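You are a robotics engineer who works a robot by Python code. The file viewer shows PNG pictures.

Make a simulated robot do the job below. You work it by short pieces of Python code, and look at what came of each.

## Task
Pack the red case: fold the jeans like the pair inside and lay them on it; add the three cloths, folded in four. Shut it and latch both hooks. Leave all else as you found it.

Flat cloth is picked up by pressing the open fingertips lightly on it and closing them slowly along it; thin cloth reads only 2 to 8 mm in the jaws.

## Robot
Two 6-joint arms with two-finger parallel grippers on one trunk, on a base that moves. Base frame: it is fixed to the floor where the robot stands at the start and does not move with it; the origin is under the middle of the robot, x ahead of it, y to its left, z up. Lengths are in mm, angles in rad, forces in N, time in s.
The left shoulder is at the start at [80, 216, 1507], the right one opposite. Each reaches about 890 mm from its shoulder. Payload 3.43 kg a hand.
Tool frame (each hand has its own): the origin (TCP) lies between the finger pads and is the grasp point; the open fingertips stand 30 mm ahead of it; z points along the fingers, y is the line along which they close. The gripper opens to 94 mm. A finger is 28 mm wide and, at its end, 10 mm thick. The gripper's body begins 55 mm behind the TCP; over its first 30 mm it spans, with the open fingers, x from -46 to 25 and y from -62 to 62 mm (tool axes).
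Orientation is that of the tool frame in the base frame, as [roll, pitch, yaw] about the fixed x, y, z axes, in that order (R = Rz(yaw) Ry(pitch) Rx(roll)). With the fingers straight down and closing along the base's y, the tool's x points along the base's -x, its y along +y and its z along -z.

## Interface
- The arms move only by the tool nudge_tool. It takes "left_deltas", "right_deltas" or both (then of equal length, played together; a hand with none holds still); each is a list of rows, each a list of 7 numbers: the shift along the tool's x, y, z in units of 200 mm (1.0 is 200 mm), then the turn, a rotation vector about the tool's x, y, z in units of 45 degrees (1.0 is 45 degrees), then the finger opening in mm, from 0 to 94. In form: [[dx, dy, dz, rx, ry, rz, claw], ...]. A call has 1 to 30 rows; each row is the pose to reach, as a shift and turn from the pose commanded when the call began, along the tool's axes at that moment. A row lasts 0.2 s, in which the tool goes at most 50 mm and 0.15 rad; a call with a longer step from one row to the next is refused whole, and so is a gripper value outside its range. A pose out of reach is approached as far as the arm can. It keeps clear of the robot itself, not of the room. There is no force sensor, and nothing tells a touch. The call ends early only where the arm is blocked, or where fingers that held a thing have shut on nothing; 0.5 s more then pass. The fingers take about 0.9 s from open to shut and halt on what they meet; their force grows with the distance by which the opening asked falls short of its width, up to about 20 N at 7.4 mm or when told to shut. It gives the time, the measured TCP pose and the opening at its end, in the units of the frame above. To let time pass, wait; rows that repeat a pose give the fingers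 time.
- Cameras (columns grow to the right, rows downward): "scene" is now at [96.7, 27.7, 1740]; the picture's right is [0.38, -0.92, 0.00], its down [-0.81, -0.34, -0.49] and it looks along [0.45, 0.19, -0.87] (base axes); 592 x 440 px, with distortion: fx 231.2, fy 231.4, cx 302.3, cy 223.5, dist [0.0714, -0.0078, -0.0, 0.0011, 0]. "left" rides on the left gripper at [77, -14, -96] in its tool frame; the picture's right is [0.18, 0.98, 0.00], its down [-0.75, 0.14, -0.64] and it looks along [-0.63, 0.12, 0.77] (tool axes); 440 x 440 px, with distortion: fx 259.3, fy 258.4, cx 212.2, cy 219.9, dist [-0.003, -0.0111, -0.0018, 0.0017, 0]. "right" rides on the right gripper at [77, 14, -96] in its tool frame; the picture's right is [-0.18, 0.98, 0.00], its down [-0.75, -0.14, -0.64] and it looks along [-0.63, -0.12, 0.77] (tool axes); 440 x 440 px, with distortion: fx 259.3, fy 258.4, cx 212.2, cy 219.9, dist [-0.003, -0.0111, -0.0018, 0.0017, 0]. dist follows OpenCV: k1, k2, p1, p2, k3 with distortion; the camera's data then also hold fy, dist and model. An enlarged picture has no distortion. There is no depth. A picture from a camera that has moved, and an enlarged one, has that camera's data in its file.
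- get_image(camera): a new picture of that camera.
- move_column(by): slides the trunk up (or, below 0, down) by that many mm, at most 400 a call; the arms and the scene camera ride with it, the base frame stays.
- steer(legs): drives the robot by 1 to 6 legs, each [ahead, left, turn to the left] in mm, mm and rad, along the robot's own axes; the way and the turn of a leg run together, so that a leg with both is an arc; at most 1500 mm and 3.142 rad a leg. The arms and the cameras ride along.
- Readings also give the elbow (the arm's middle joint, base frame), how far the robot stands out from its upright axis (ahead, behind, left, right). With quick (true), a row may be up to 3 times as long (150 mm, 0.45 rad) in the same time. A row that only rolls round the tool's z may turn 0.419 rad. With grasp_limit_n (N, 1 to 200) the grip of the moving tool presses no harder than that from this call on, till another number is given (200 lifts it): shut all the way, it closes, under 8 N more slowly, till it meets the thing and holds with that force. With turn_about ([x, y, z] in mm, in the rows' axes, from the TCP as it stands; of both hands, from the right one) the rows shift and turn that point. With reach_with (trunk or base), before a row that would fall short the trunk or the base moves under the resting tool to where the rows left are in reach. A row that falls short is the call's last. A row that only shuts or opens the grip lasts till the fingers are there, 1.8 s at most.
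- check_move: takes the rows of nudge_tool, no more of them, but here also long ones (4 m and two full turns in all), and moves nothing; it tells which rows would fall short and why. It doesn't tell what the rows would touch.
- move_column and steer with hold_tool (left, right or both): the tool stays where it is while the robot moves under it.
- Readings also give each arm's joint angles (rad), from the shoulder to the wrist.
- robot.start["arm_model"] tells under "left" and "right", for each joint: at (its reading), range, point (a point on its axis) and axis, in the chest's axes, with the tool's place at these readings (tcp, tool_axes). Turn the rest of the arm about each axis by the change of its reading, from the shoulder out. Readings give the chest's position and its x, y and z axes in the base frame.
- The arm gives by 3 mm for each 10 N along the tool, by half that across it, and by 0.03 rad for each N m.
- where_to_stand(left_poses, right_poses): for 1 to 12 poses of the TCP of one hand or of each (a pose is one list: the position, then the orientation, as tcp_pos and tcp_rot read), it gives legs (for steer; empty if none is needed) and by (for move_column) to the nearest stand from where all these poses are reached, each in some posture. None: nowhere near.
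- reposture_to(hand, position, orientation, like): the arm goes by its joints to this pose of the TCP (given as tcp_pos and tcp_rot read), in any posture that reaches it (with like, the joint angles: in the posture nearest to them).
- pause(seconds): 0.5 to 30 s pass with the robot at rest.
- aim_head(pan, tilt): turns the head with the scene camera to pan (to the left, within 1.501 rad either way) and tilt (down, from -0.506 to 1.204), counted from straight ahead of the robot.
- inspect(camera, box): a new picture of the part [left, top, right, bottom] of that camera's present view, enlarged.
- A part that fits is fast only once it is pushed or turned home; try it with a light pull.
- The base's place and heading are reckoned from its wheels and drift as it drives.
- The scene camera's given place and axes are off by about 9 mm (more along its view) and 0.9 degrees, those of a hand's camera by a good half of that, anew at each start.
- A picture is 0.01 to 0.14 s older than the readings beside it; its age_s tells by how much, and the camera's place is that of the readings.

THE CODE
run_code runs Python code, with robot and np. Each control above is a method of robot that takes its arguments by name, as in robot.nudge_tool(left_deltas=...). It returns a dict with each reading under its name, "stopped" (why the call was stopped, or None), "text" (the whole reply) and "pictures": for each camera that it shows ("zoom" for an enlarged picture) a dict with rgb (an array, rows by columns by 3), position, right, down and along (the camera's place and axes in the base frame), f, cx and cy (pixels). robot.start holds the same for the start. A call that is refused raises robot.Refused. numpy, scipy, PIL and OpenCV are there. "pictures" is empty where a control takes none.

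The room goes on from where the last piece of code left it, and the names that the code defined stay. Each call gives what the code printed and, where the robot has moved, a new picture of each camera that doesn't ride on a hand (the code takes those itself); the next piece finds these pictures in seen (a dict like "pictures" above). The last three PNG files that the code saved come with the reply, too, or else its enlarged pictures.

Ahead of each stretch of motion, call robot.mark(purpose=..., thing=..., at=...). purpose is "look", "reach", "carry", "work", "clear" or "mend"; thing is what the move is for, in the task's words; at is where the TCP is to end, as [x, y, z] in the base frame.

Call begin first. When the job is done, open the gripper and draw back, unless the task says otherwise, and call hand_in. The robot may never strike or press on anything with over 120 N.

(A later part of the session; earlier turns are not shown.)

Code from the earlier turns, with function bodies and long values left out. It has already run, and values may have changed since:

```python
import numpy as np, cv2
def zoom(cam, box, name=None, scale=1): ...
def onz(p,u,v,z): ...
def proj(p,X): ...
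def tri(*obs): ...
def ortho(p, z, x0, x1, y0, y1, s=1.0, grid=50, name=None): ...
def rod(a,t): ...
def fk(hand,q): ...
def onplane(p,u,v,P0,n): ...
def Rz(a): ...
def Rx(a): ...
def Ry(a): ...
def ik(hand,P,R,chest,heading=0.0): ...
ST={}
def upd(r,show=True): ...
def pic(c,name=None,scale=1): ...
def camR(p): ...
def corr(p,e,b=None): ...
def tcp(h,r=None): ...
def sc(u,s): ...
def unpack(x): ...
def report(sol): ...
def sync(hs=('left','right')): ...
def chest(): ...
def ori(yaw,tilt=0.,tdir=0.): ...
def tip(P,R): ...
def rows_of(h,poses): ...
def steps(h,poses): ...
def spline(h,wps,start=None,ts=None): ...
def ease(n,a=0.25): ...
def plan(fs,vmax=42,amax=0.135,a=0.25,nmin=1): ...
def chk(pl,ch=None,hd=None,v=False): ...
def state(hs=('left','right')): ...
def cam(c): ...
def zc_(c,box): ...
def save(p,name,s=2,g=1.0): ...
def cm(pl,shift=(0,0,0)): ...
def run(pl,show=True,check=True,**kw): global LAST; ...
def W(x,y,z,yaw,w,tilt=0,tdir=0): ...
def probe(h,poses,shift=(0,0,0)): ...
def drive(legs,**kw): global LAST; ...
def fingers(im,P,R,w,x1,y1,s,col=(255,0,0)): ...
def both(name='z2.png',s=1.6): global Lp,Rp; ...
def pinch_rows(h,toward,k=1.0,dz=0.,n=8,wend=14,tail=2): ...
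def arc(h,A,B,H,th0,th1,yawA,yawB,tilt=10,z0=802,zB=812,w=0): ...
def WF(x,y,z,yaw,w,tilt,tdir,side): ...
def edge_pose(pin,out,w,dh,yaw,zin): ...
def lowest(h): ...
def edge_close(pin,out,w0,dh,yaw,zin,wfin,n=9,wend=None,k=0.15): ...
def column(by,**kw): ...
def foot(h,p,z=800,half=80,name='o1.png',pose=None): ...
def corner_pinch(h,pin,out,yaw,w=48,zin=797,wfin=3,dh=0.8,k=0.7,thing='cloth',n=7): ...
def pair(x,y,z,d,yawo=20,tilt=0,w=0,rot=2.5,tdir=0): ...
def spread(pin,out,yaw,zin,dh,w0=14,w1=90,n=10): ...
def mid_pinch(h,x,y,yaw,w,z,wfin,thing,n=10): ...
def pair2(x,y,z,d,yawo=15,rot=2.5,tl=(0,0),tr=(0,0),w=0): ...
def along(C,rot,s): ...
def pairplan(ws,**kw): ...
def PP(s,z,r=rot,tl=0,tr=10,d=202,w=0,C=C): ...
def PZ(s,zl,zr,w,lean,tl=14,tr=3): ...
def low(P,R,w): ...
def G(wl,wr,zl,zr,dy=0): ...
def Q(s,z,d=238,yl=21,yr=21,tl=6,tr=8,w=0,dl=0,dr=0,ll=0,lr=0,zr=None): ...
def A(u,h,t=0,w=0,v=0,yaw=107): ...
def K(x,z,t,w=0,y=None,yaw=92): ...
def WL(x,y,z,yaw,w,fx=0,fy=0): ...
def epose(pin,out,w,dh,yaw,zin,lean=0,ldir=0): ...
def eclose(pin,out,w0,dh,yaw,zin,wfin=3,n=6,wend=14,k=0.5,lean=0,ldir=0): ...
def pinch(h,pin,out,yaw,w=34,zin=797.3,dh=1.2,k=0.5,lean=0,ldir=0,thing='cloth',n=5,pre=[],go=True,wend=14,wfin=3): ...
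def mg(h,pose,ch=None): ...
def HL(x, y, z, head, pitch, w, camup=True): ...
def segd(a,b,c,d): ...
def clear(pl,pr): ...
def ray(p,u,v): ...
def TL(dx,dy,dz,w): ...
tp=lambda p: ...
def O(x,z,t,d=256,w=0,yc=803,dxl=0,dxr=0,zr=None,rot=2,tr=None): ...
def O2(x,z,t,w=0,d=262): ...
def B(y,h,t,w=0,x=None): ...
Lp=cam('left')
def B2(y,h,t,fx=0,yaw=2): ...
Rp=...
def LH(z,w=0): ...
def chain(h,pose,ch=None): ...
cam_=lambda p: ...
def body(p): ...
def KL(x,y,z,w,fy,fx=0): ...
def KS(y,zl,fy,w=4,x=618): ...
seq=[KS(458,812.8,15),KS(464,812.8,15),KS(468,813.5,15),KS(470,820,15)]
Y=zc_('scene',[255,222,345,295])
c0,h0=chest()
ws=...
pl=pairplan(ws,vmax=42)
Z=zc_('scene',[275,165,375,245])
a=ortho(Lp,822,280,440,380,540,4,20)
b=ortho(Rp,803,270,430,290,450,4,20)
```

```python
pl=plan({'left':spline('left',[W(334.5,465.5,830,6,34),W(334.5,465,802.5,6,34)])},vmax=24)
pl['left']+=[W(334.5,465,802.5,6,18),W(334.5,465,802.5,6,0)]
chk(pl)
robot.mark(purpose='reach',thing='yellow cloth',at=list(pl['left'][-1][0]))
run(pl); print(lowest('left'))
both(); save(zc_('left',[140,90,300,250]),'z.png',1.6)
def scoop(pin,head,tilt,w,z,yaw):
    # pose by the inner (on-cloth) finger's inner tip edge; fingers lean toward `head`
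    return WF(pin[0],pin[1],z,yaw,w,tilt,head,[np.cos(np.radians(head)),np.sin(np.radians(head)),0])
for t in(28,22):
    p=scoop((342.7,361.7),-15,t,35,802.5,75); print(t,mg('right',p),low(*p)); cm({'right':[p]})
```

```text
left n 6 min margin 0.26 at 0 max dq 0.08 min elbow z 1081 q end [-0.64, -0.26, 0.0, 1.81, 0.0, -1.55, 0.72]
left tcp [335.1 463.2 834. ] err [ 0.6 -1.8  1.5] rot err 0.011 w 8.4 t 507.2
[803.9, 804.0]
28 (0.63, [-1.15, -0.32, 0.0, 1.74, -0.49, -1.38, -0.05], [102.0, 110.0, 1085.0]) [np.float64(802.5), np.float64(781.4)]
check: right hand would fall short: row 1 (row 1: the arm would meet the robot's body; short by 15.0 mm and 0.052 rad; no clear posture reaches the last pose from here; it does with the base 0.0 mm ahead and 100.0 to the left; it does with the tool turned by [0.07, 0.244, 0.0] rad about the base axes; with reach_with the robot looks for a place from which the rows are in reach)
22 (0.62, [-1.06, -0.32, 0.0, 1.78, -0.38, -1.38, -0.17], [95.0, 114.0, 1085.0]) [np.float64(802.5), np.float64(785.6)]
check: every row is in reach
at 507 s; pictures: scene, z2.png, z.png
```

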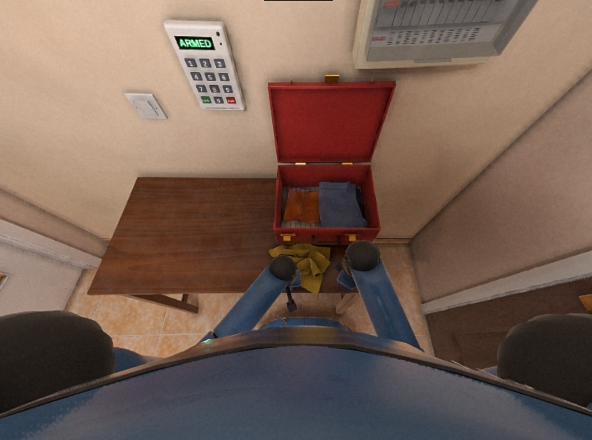

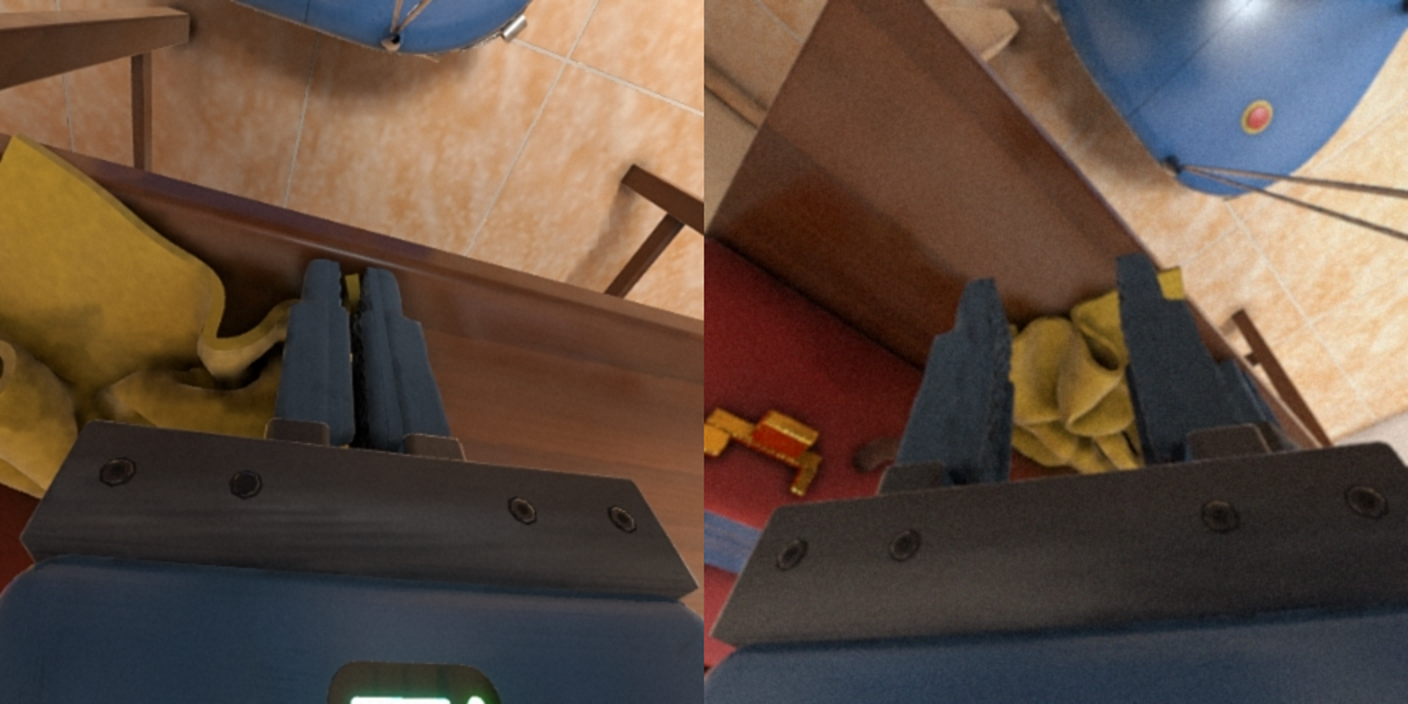

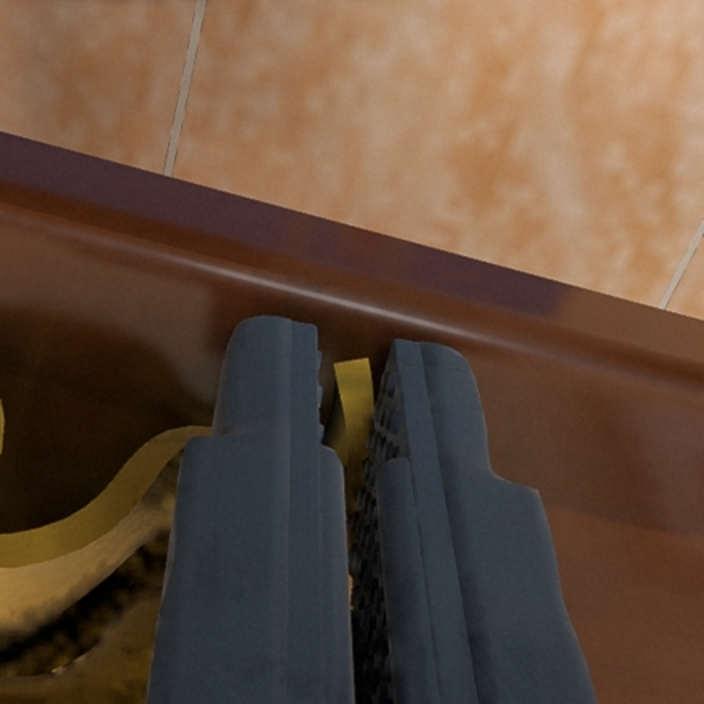

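```python
pl={'left':[W(335,464.5,805.5,6,0),W(335,464.5,806,6,0)]}
run(pl); print(lowest('left'))
both(); save(zc_('left',[170,120,270,220]),'z.png',1.6)
```

```text
left tcp [335.5 463.9 835. ] err [ 0.5 -0.6 -1. ] rot err 0.007 w 8.0 t 507.6
[805.0, 805.0]
at 508 s; pictures: scene, z2.png, z.png
```

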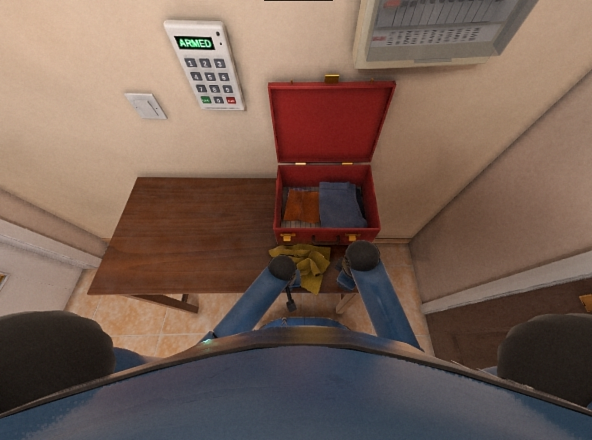

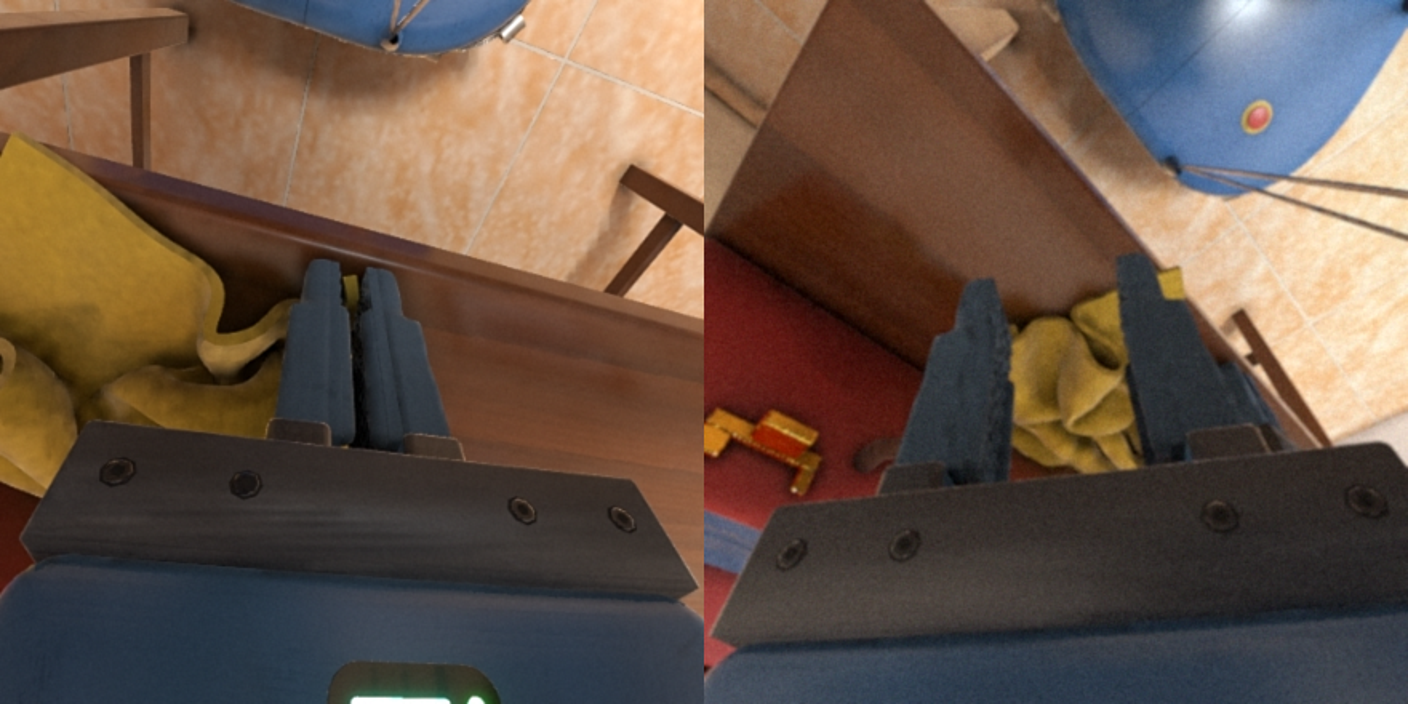

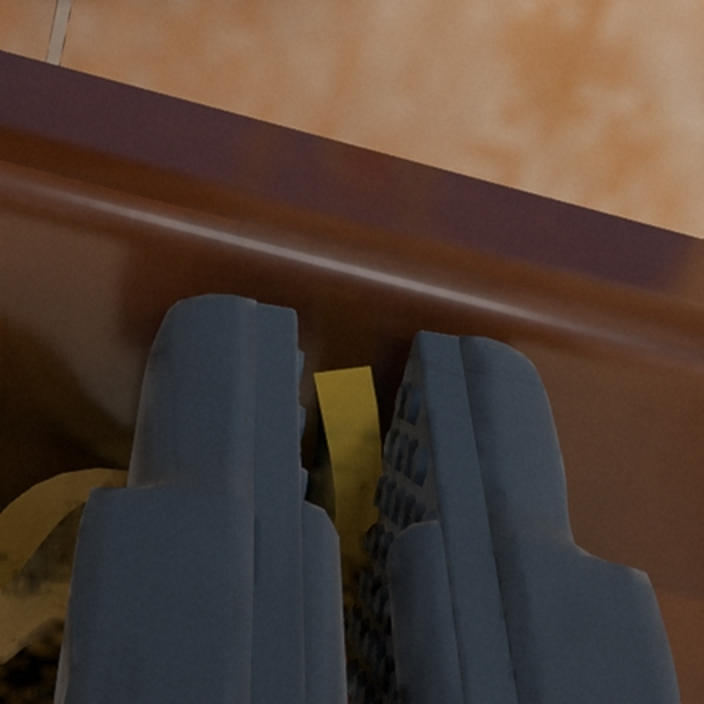

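```python
pr=scoop((343,361),-15,17,36,850,75)
ws=[{'left':W(340,482,835,-4,0),'right':W(338,285,905,61,39,3,-15)},
    {'left':W(350,530,865,-35,0),'right':W(334,330,878,68,37,10,-15)},
    {'left':W(356,562,875,-58,0),'right':pr}]
pl=pairplan(ws,vmax=22); chk(pl); print([clear(a,b)[0] for a,b in zip(pl['left'],pl['right'])])
robot.mark(purpose='reach',thing='yellow cloth',at=list(pl['right'][-1][0]))
run(pl)
both(); Z=zc_('scene',[260,225,350,305]); save(Z,'z.png',2)
b=ortho(Rp,804,270,430,290,450,4,20); fingers(b,*tcp('right'),ST['right_width'],430,450,4); save(b,'o1.png',1)
```

```text
left n 11 min margin 0.24 at 9 max dq 0.17 min elbow z 1081 q end [-0.24, -0.32, 0.0, 2.08, 0.0, -1.76, -0.79]
right n 11 min margin 0.14 at 0 max dq 0.07 min elbow z 1086 q end [-0.98, -0.33, 0.0, 1.96, -0.28, -1.54, -0.31]
[195, 195, 195, 195, 196, 196, 197, 198, 198, 198, 197]
left tcp [356.2 561.3 904.7] err [ 0.2 -0.7 -0.3] rot err 0.007 w 4.6 t 510.2
right tcp [318.7 367.3 873.5] err [ 0.8 -0.4  0.1] rot err 0.009 w 35.7 t 510.2
at 510 s; pictures: scene, z2.png, z.png, o1.png
```

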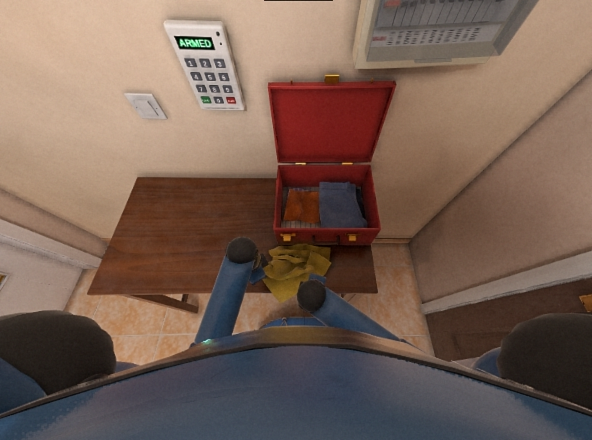

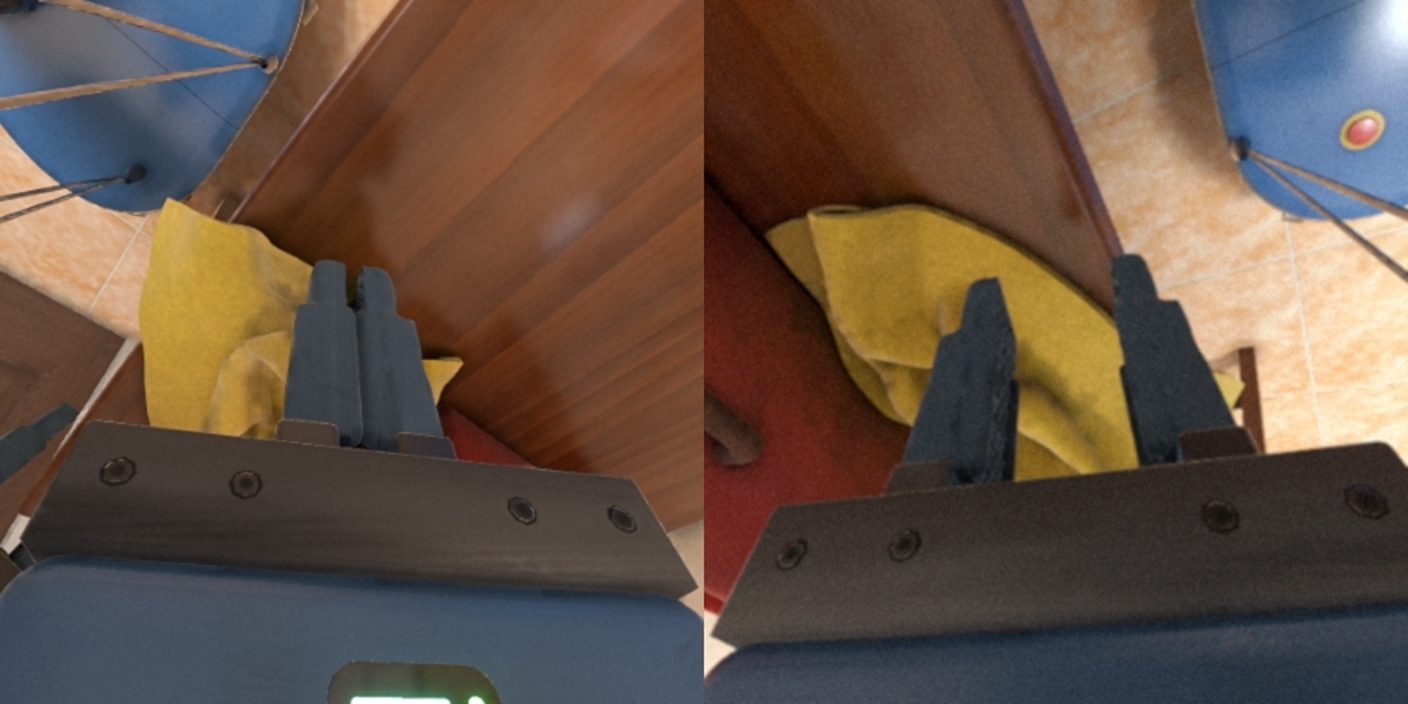

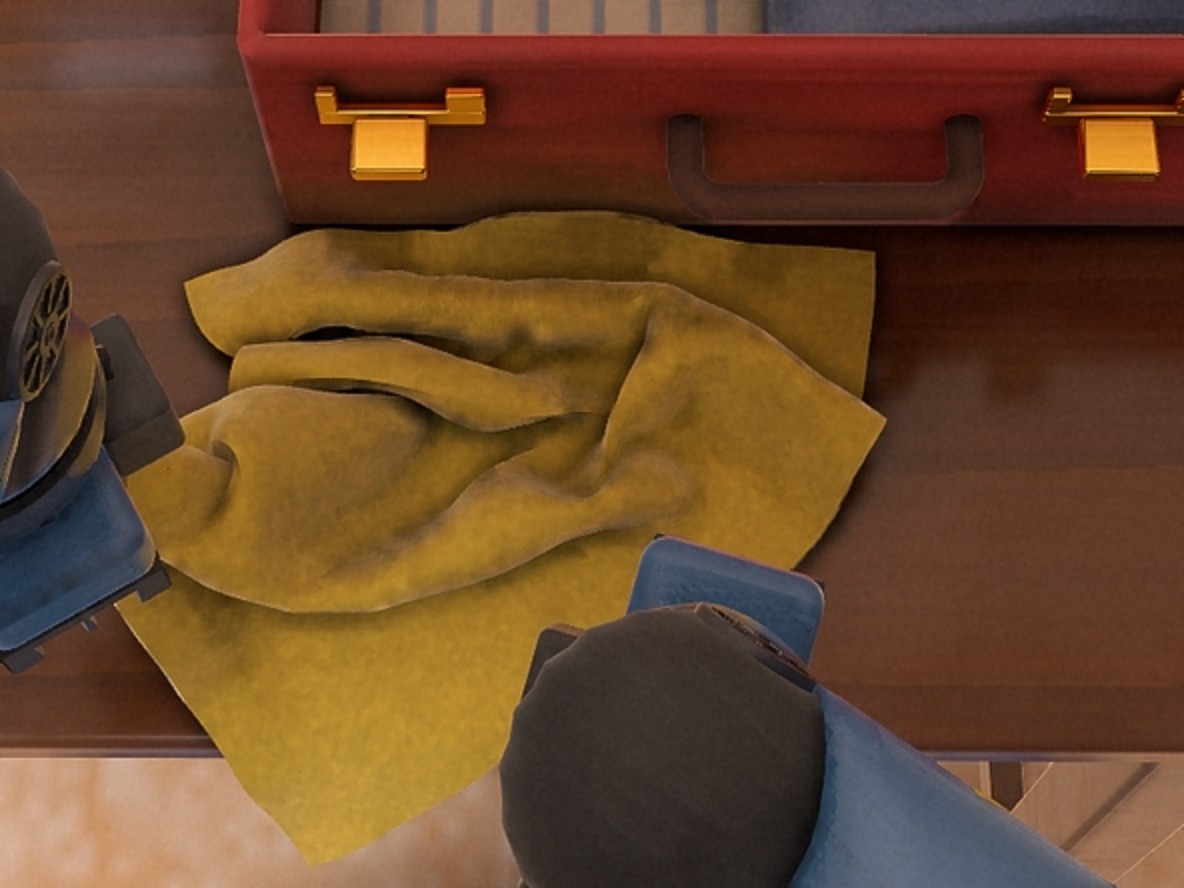

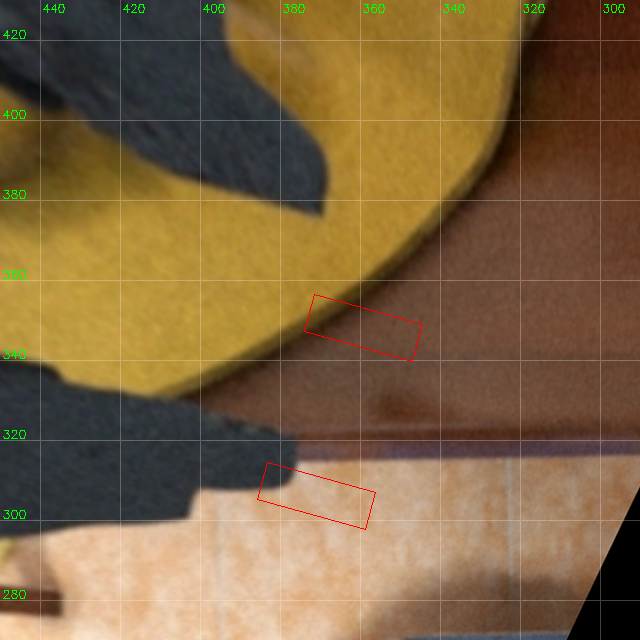

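```python
save(zc_('left',[70,100,310,300]),'z.png',2)
save(zc_('scene',[235,235,310,305]),'z2.png',2)
save(zc_('right',[220,150,400,330]),'z3.png',1.6)
```

```text
at 510 s; pictures: z.png, z2.png, z3.png
```

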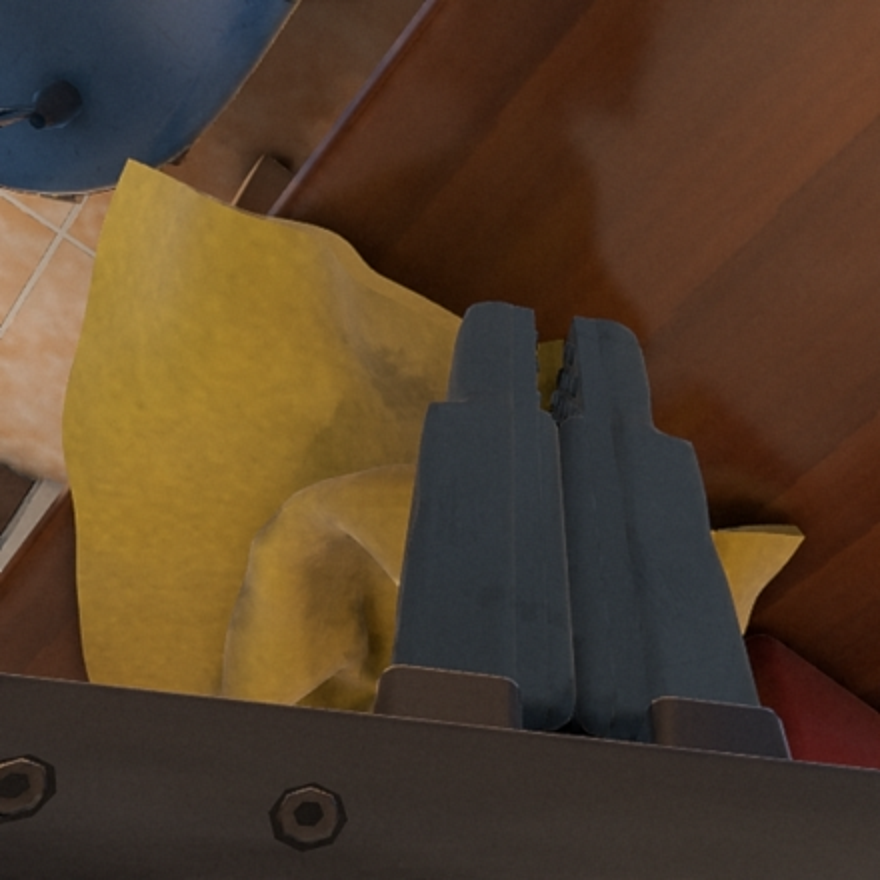

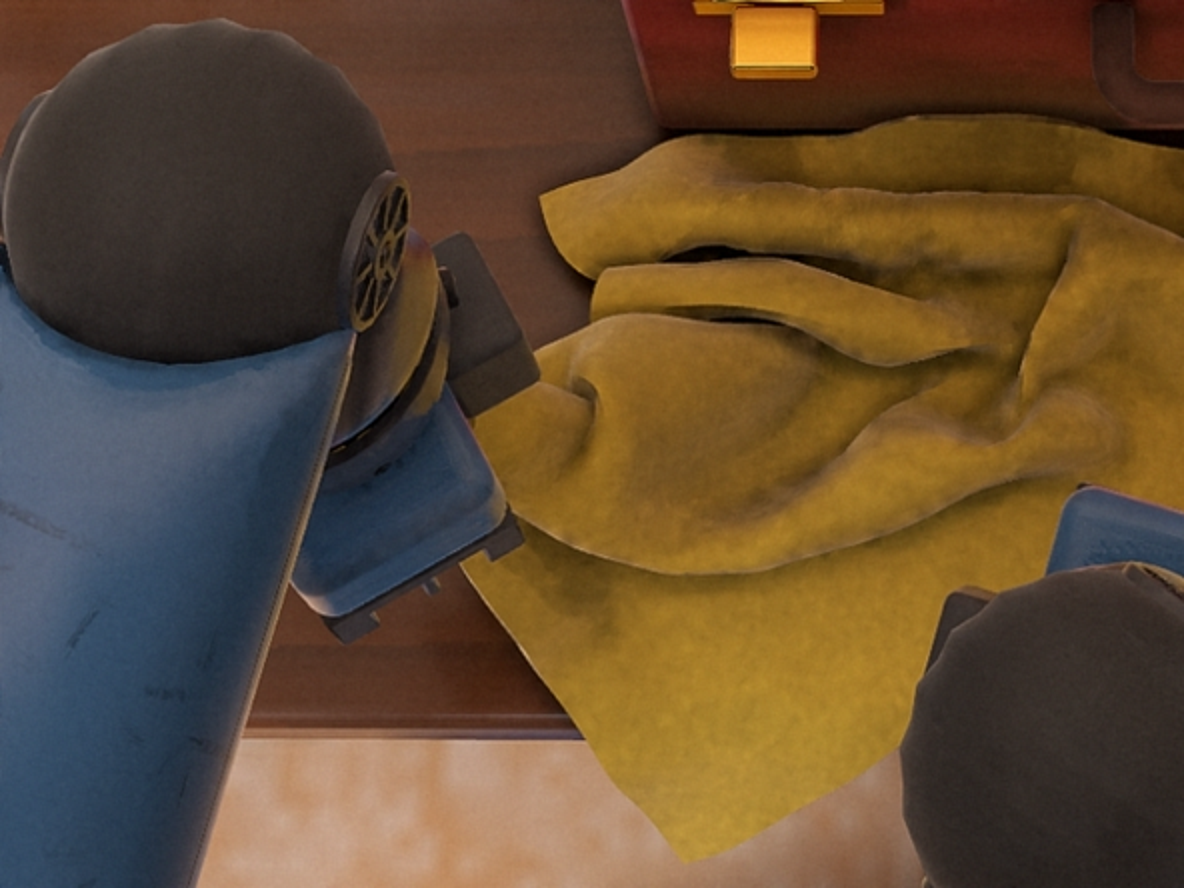

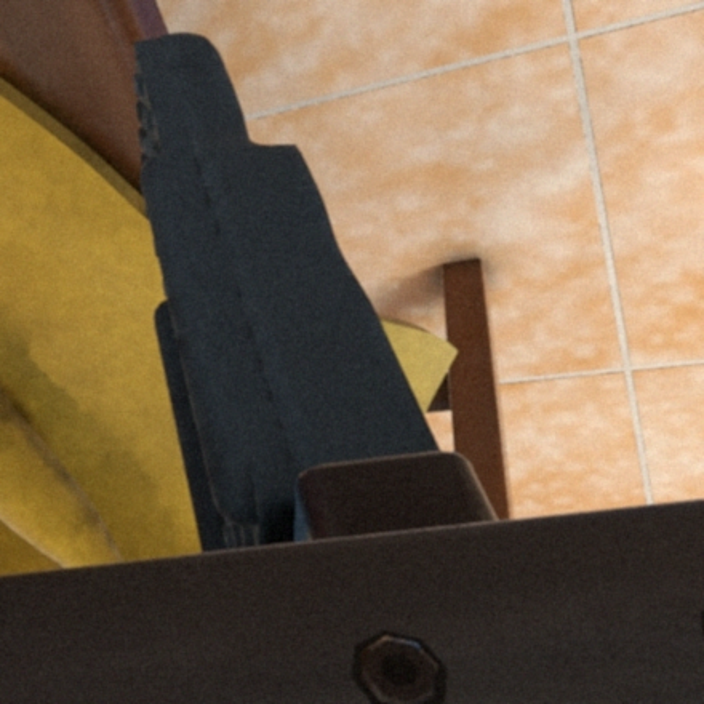

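```python
pl=plan({'left':spline('left',[W(410,630,882,-75,0),W(470,715,880,-90,0)])},vmax=26); chk(pl)
robot.mark(purpose='work',thing='yellow cloth',at=list(pl['left'][-1][0]))
run(pl)
both(); Z=zc_('scene',[205,210,345,310]); save(Z,'z.png',2)
ortho(Z,804,260,560,280,780,2.4,20,'o1.png');
```

```text
left n 10 min margin 0.19 at 5 max dq 0.15 min elbow z 1077 q end [0.26, 0.02, 0.0, 1.78, 0.0, -1.8, -1.85]
left tcp [469.4 714.6 910.1] err [-0.6 -0.4  0.1] rot err 0.006 w 4.6 t 512.6
at 513 s; pictures: scene, z2.png, z.png, o1.png
```

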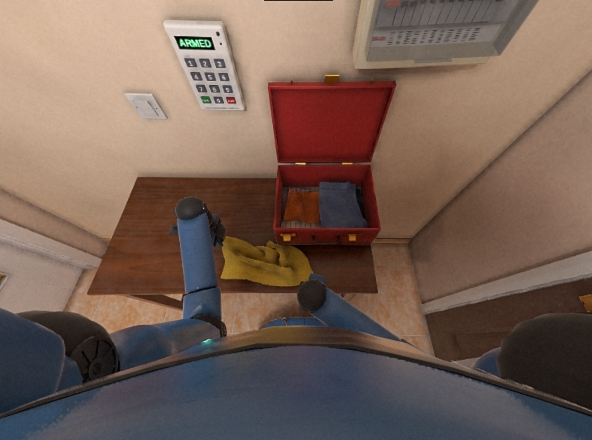

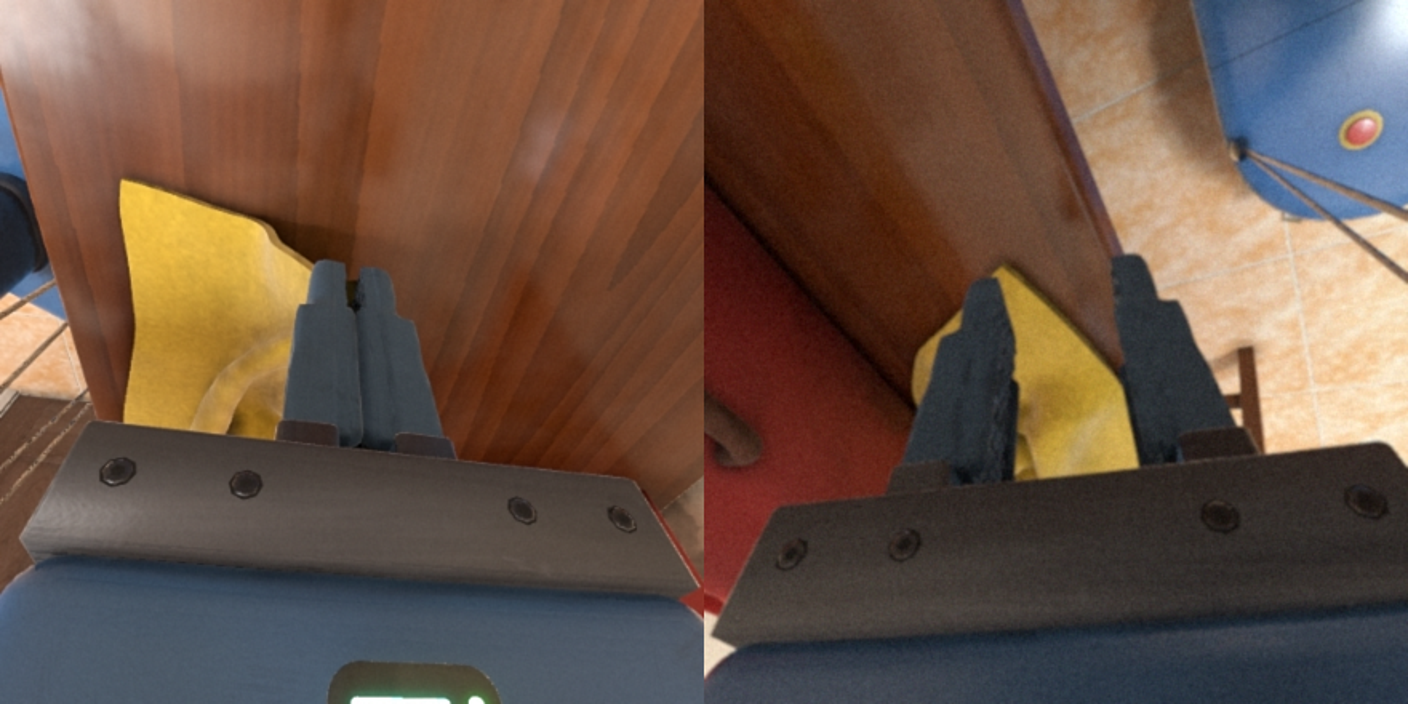

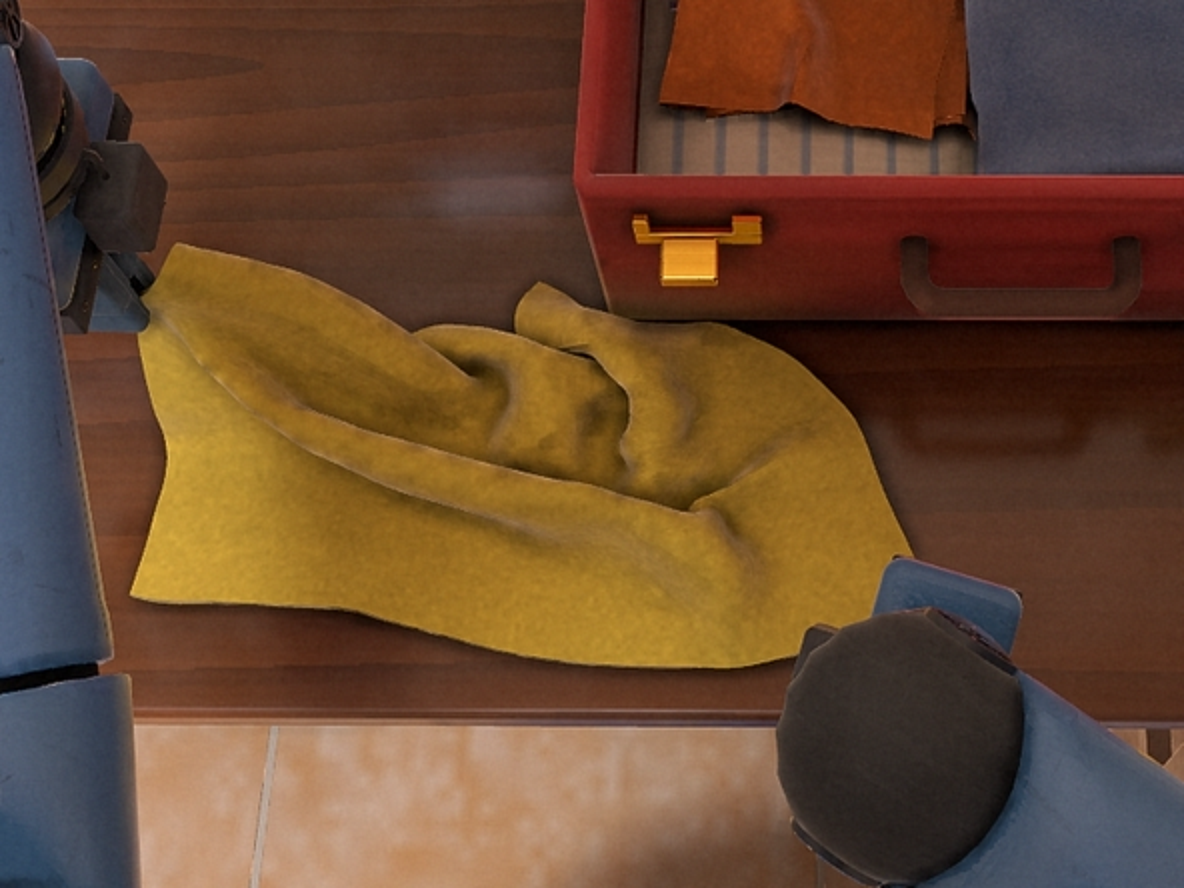

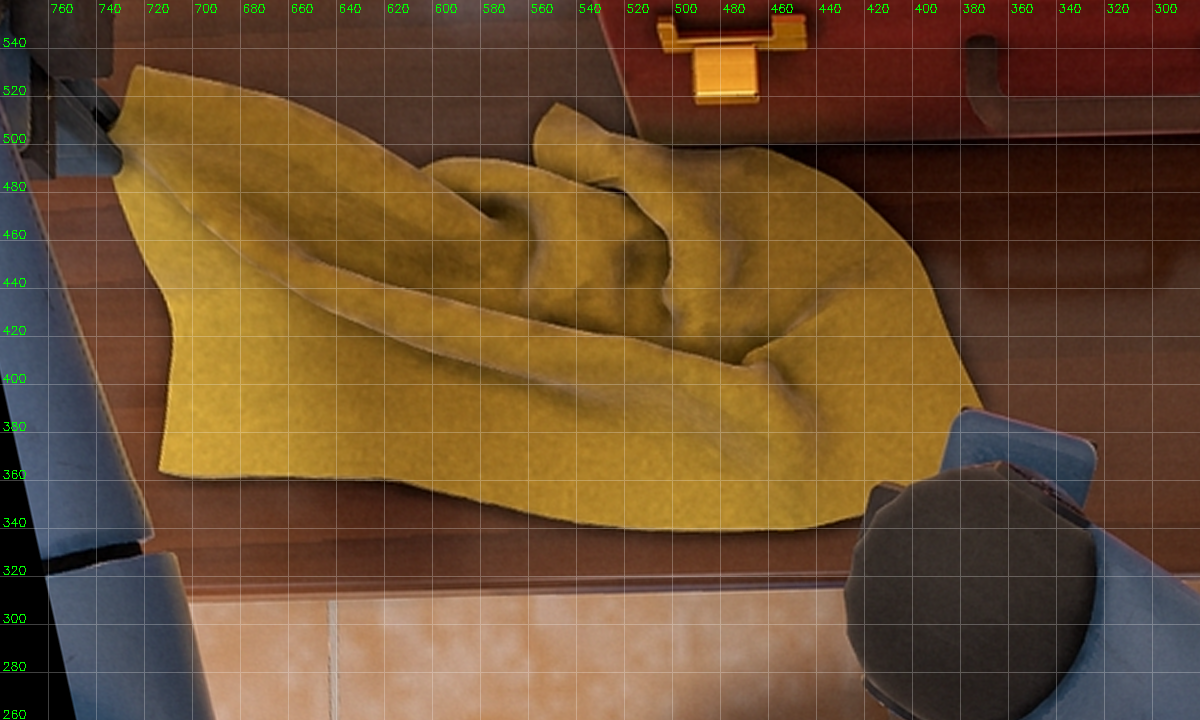

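```python
a=ortho(Lp,804,300,460,630,790,4,20); b=ortho(Rp,804,300,460,290,450,4,20); save(np.hstack([a,b]),'o1.png',1)
print('FL',onz(Lp,122/1.6,181/1.6,804),onz(Lp,133/1.6,325/1.6,804),onz(Lp,262/1.6,222/1.6,804))
print('FR',onz(Rp,(1003-704)/1.6,266/1.6,804),onz(Rp,(1118-704)/1.6,375/1.6,804),onz(Rp,(920-704)/1.6,345/1.6,804))
```

```text
FL [365.7 712.4 804. ] [360.8 625.9 804. ] [432.5 704.7 804. ]
FR [369.6 365.4 804. ] [340.3 441.6 804. ] [449.9 397.5 804. ]
at 513 s; pictures: o1.png
```

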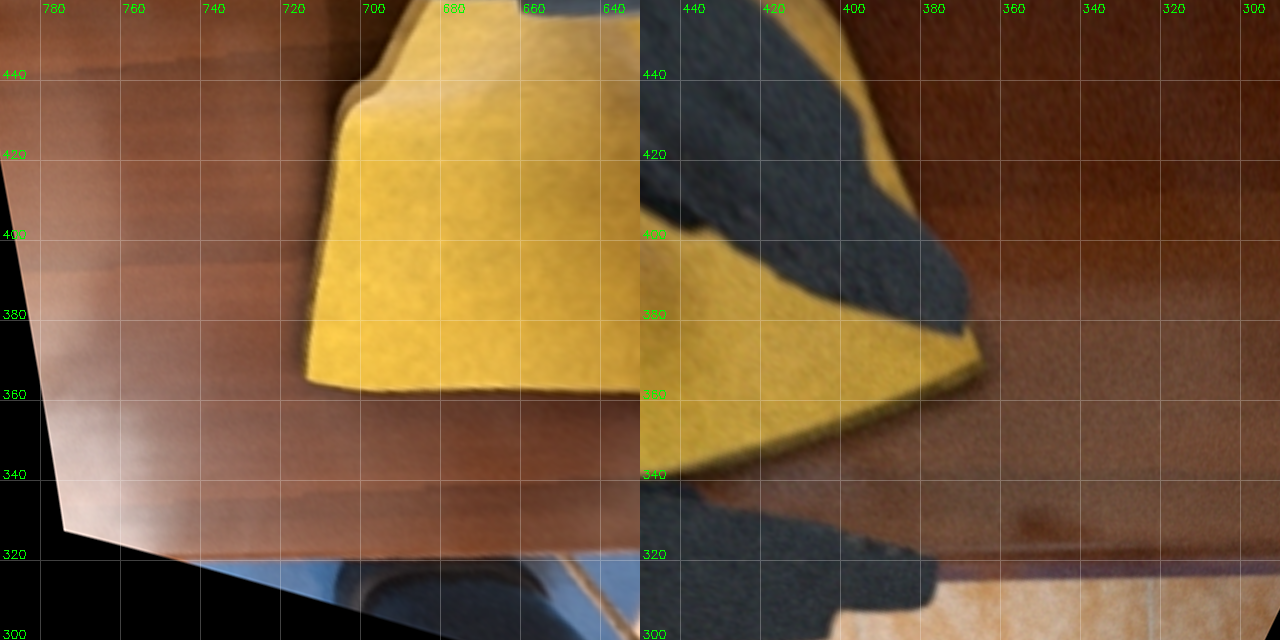

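```python
def cpin(corner,edge_head,side,gather,along=15):
    # corner; heading of the held edge from the corner; side=+1 if the cloth lies to the left of that heading
    e=np.array([np.cos(np.radians(edge_head)),np.sin(np.radians(edge_head))]); n=side*np.array([-e[1],e[0]])
    return np.array(corner)+along*e+gather*n, (edge_head+side*90+180)%360
pinR,outR=cpin((370,365.5),111,-1,31); pinL,outL=cpin((365,712.5),-95,1,31); print(pinR,outR,pinL,outL)
pR=epose(pinR,outR,40,4.8,111,835)
a=plan({'left':spline('left',[W(492,716,850,-90,0),W(505,716,826,-90,0)])},vmax=25)
a['left']+=[W(505,716,826,-90,20),W(505,716,827,-90,40)]
robot.mark(purpose='clear',thing='yellow cloth',at=list(a['left'][-1][0])); run(a)
pL=epose(pinL,outL,40,4.8,-95,842)
ws=[{'left':W(500,722,868,-90,40),'right':W(335,366,848,82,38,13,-10)},{'left':W(440,715,885,-93,40),'right':W(360,375,845,98,40,9,5)},{'left':pL,'right':pR}]
pl=pairplan(ws,vmax=32); chk(pl)
robot.mark(purpose='reach',thing='yellow cloth',at=list(pl['left'][-1][0])); run(pl)
both(); Z=zc_('scene',[205,210,345,310]); save(Z,'z.png',2)
save(np.hstack([foot('left',Lp,804,80,None),foot('right',Rp,804,80,None)]),'o1.png',1)
```

```text
[393.6 390.6] 201 [394.6 694.9] 175
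left tcp [503.9 715.7 857.3] err [-1.1 -0.3  0.3] rot err 0.007 w 40.3 t 514.5
left n 8 min margin 0.19 at 3 max dq 0.11 min elbow z 1077 q end [0.33, -0.31, 0.0, 1.96, 0.04, -1.57, -2.01]
right n 8 min margin 0.44 at 6 max dq 0.17 min elbow z 1078 q end [-0.69, -0.17, 0.0, 1.83, -0.03, -1.56, -1.22]
left tcp [371.2 696.6 869.6] err [-0.7 -0.2 -0.3] rot err 0.007 w 40.3 t 516.5
right tcp [372.3 383.  863.1] err [0.  0.6 0.2] rot err 0.005 w 38.8 t 516.5
at 517 s; pictures: scene, z2.png, z.png, o1.png
```

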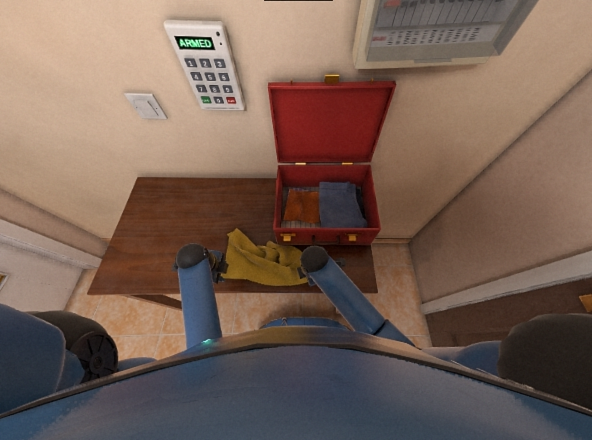

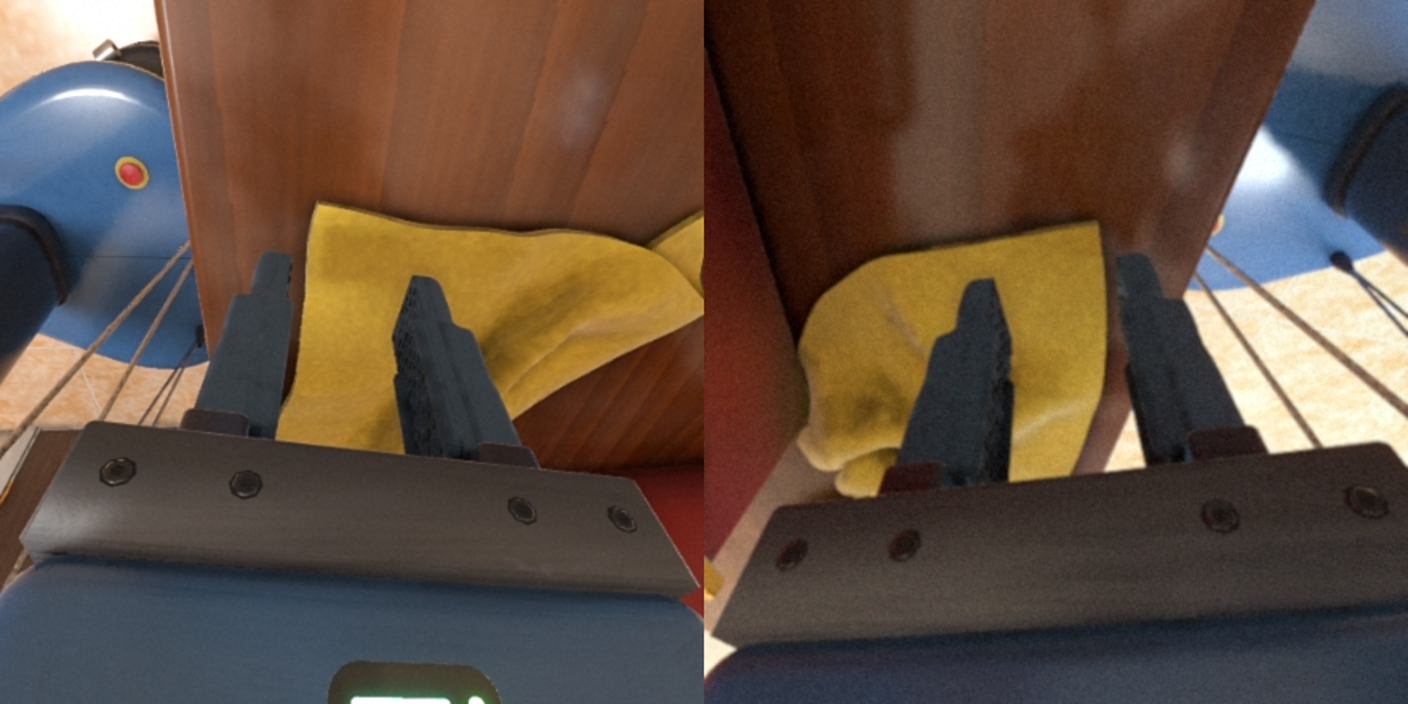

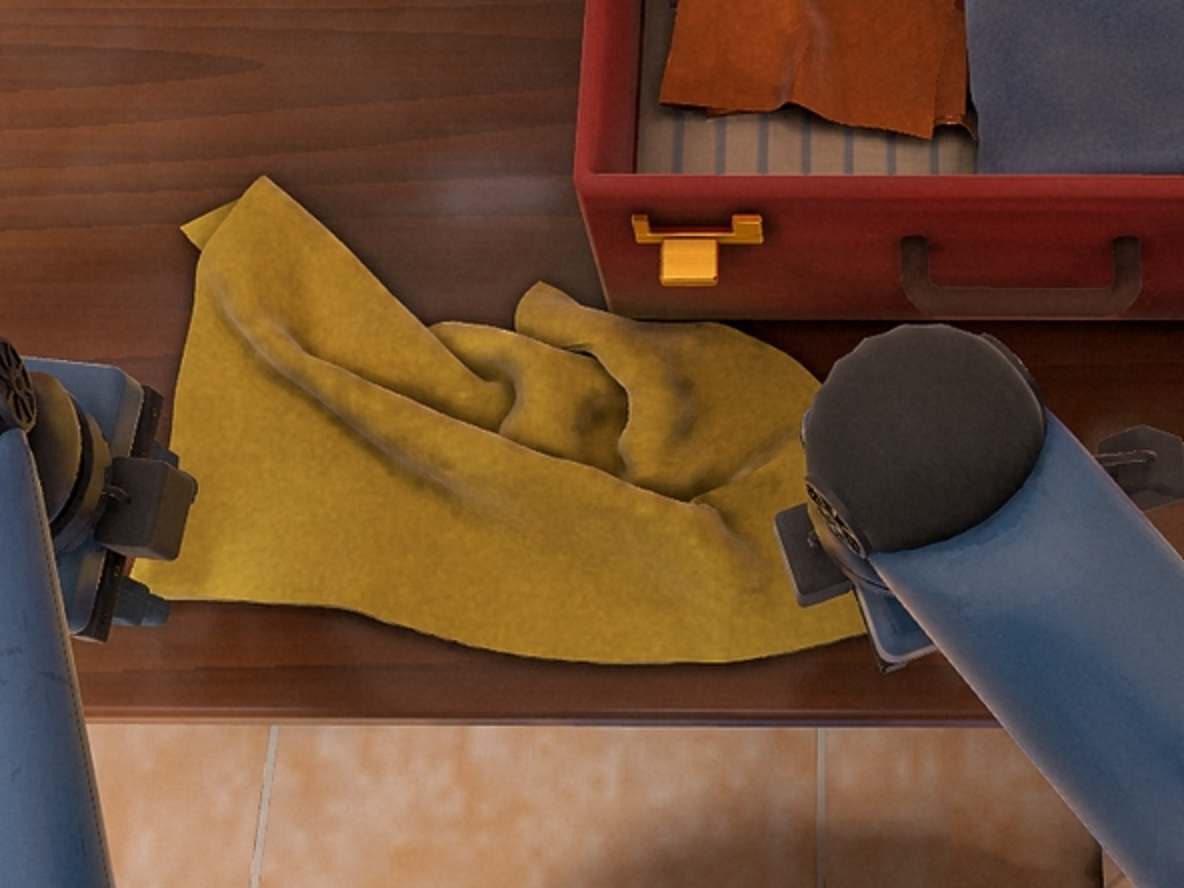

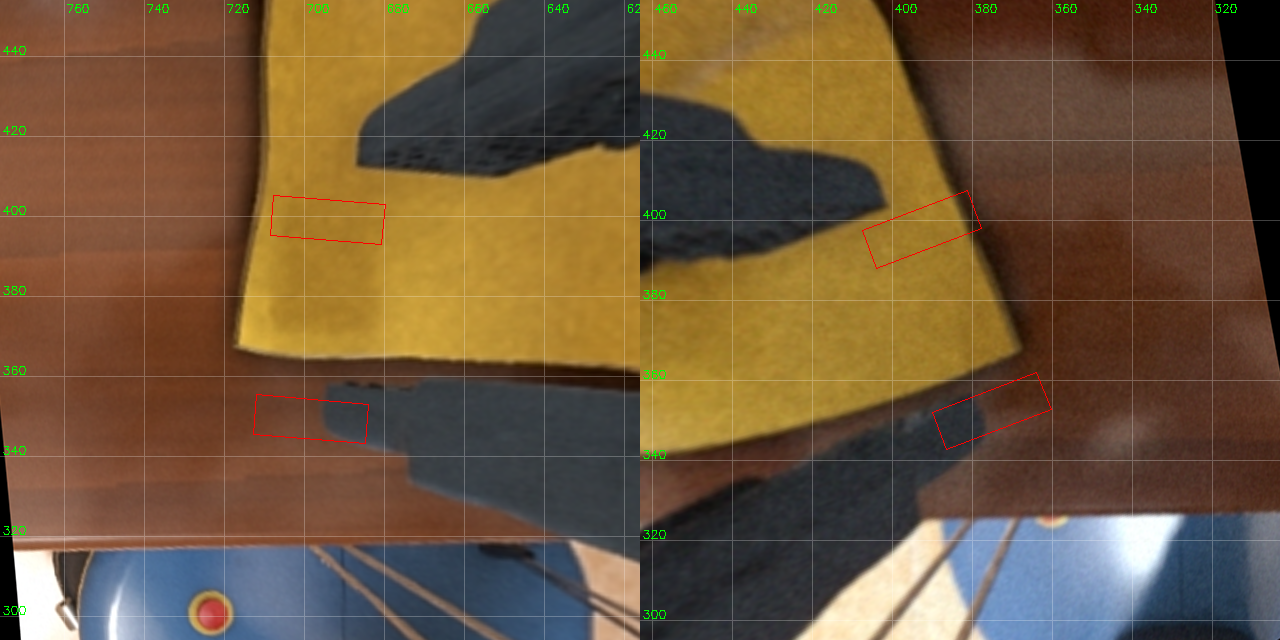

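```python
pinR,outR=cpin((367.3,368),111,-1,33); pinL,outL=cpin((366.5,716),-95,1,33)
G={'left':(pinL,outL,-95),'right':(pinR,outR,111)}
pl=pairplan([{h:epose(p,o,40,4.8,y,818) for h,(p,o,y) in G.items()},{h:epose(p,o,40,4.8,y,802.4) for h,(p,o,y) in G.items()}],vmax=16)
for h,(p,o,y) in G.items(): pl[h]+=eclose(p,o,40,4.8,y,802.4,wfin=6,n=5,wend=16,k=0.5)
chk(pl)
robot.mark(purpose='reach',thing='yellow cloth',at=list(pl['left'][-1][0])); run(pl); print(lowest('left'),lowest('right'))
save(np.hstack([zc_('left',[140,100,300,260])['rgb'],zc_('right',[130,100,290,260])['rgb']]),'z.png',1.5)
```

```text
left n 10 min margin 0.48 at 0 max dq 0.05 min elbow z 1083 q end [0.36, -0.31, 0.0, 1.83, 0.09, -1.35, -2.05]
right n 10 min margin 0.47 at 0 max dq 0.04 min elbow z 1077 q end [-0.72, -0.19, 0.0, 1.73, -0.07, -1.37, -1.19]
left tcp [380.3 699.  832.5] err [-0.9 -0.7  2.1] rot err 0.01 w 3.4 t 519.0
right tcp [376.9 387.4 832.3] err [-0.1 -0.4  1.9] rot err 0.005 w 8.7 t 519.0
[803.4, 800.8] [800.2, 803.6]
at 519 s; pictures: scene, z.png
```

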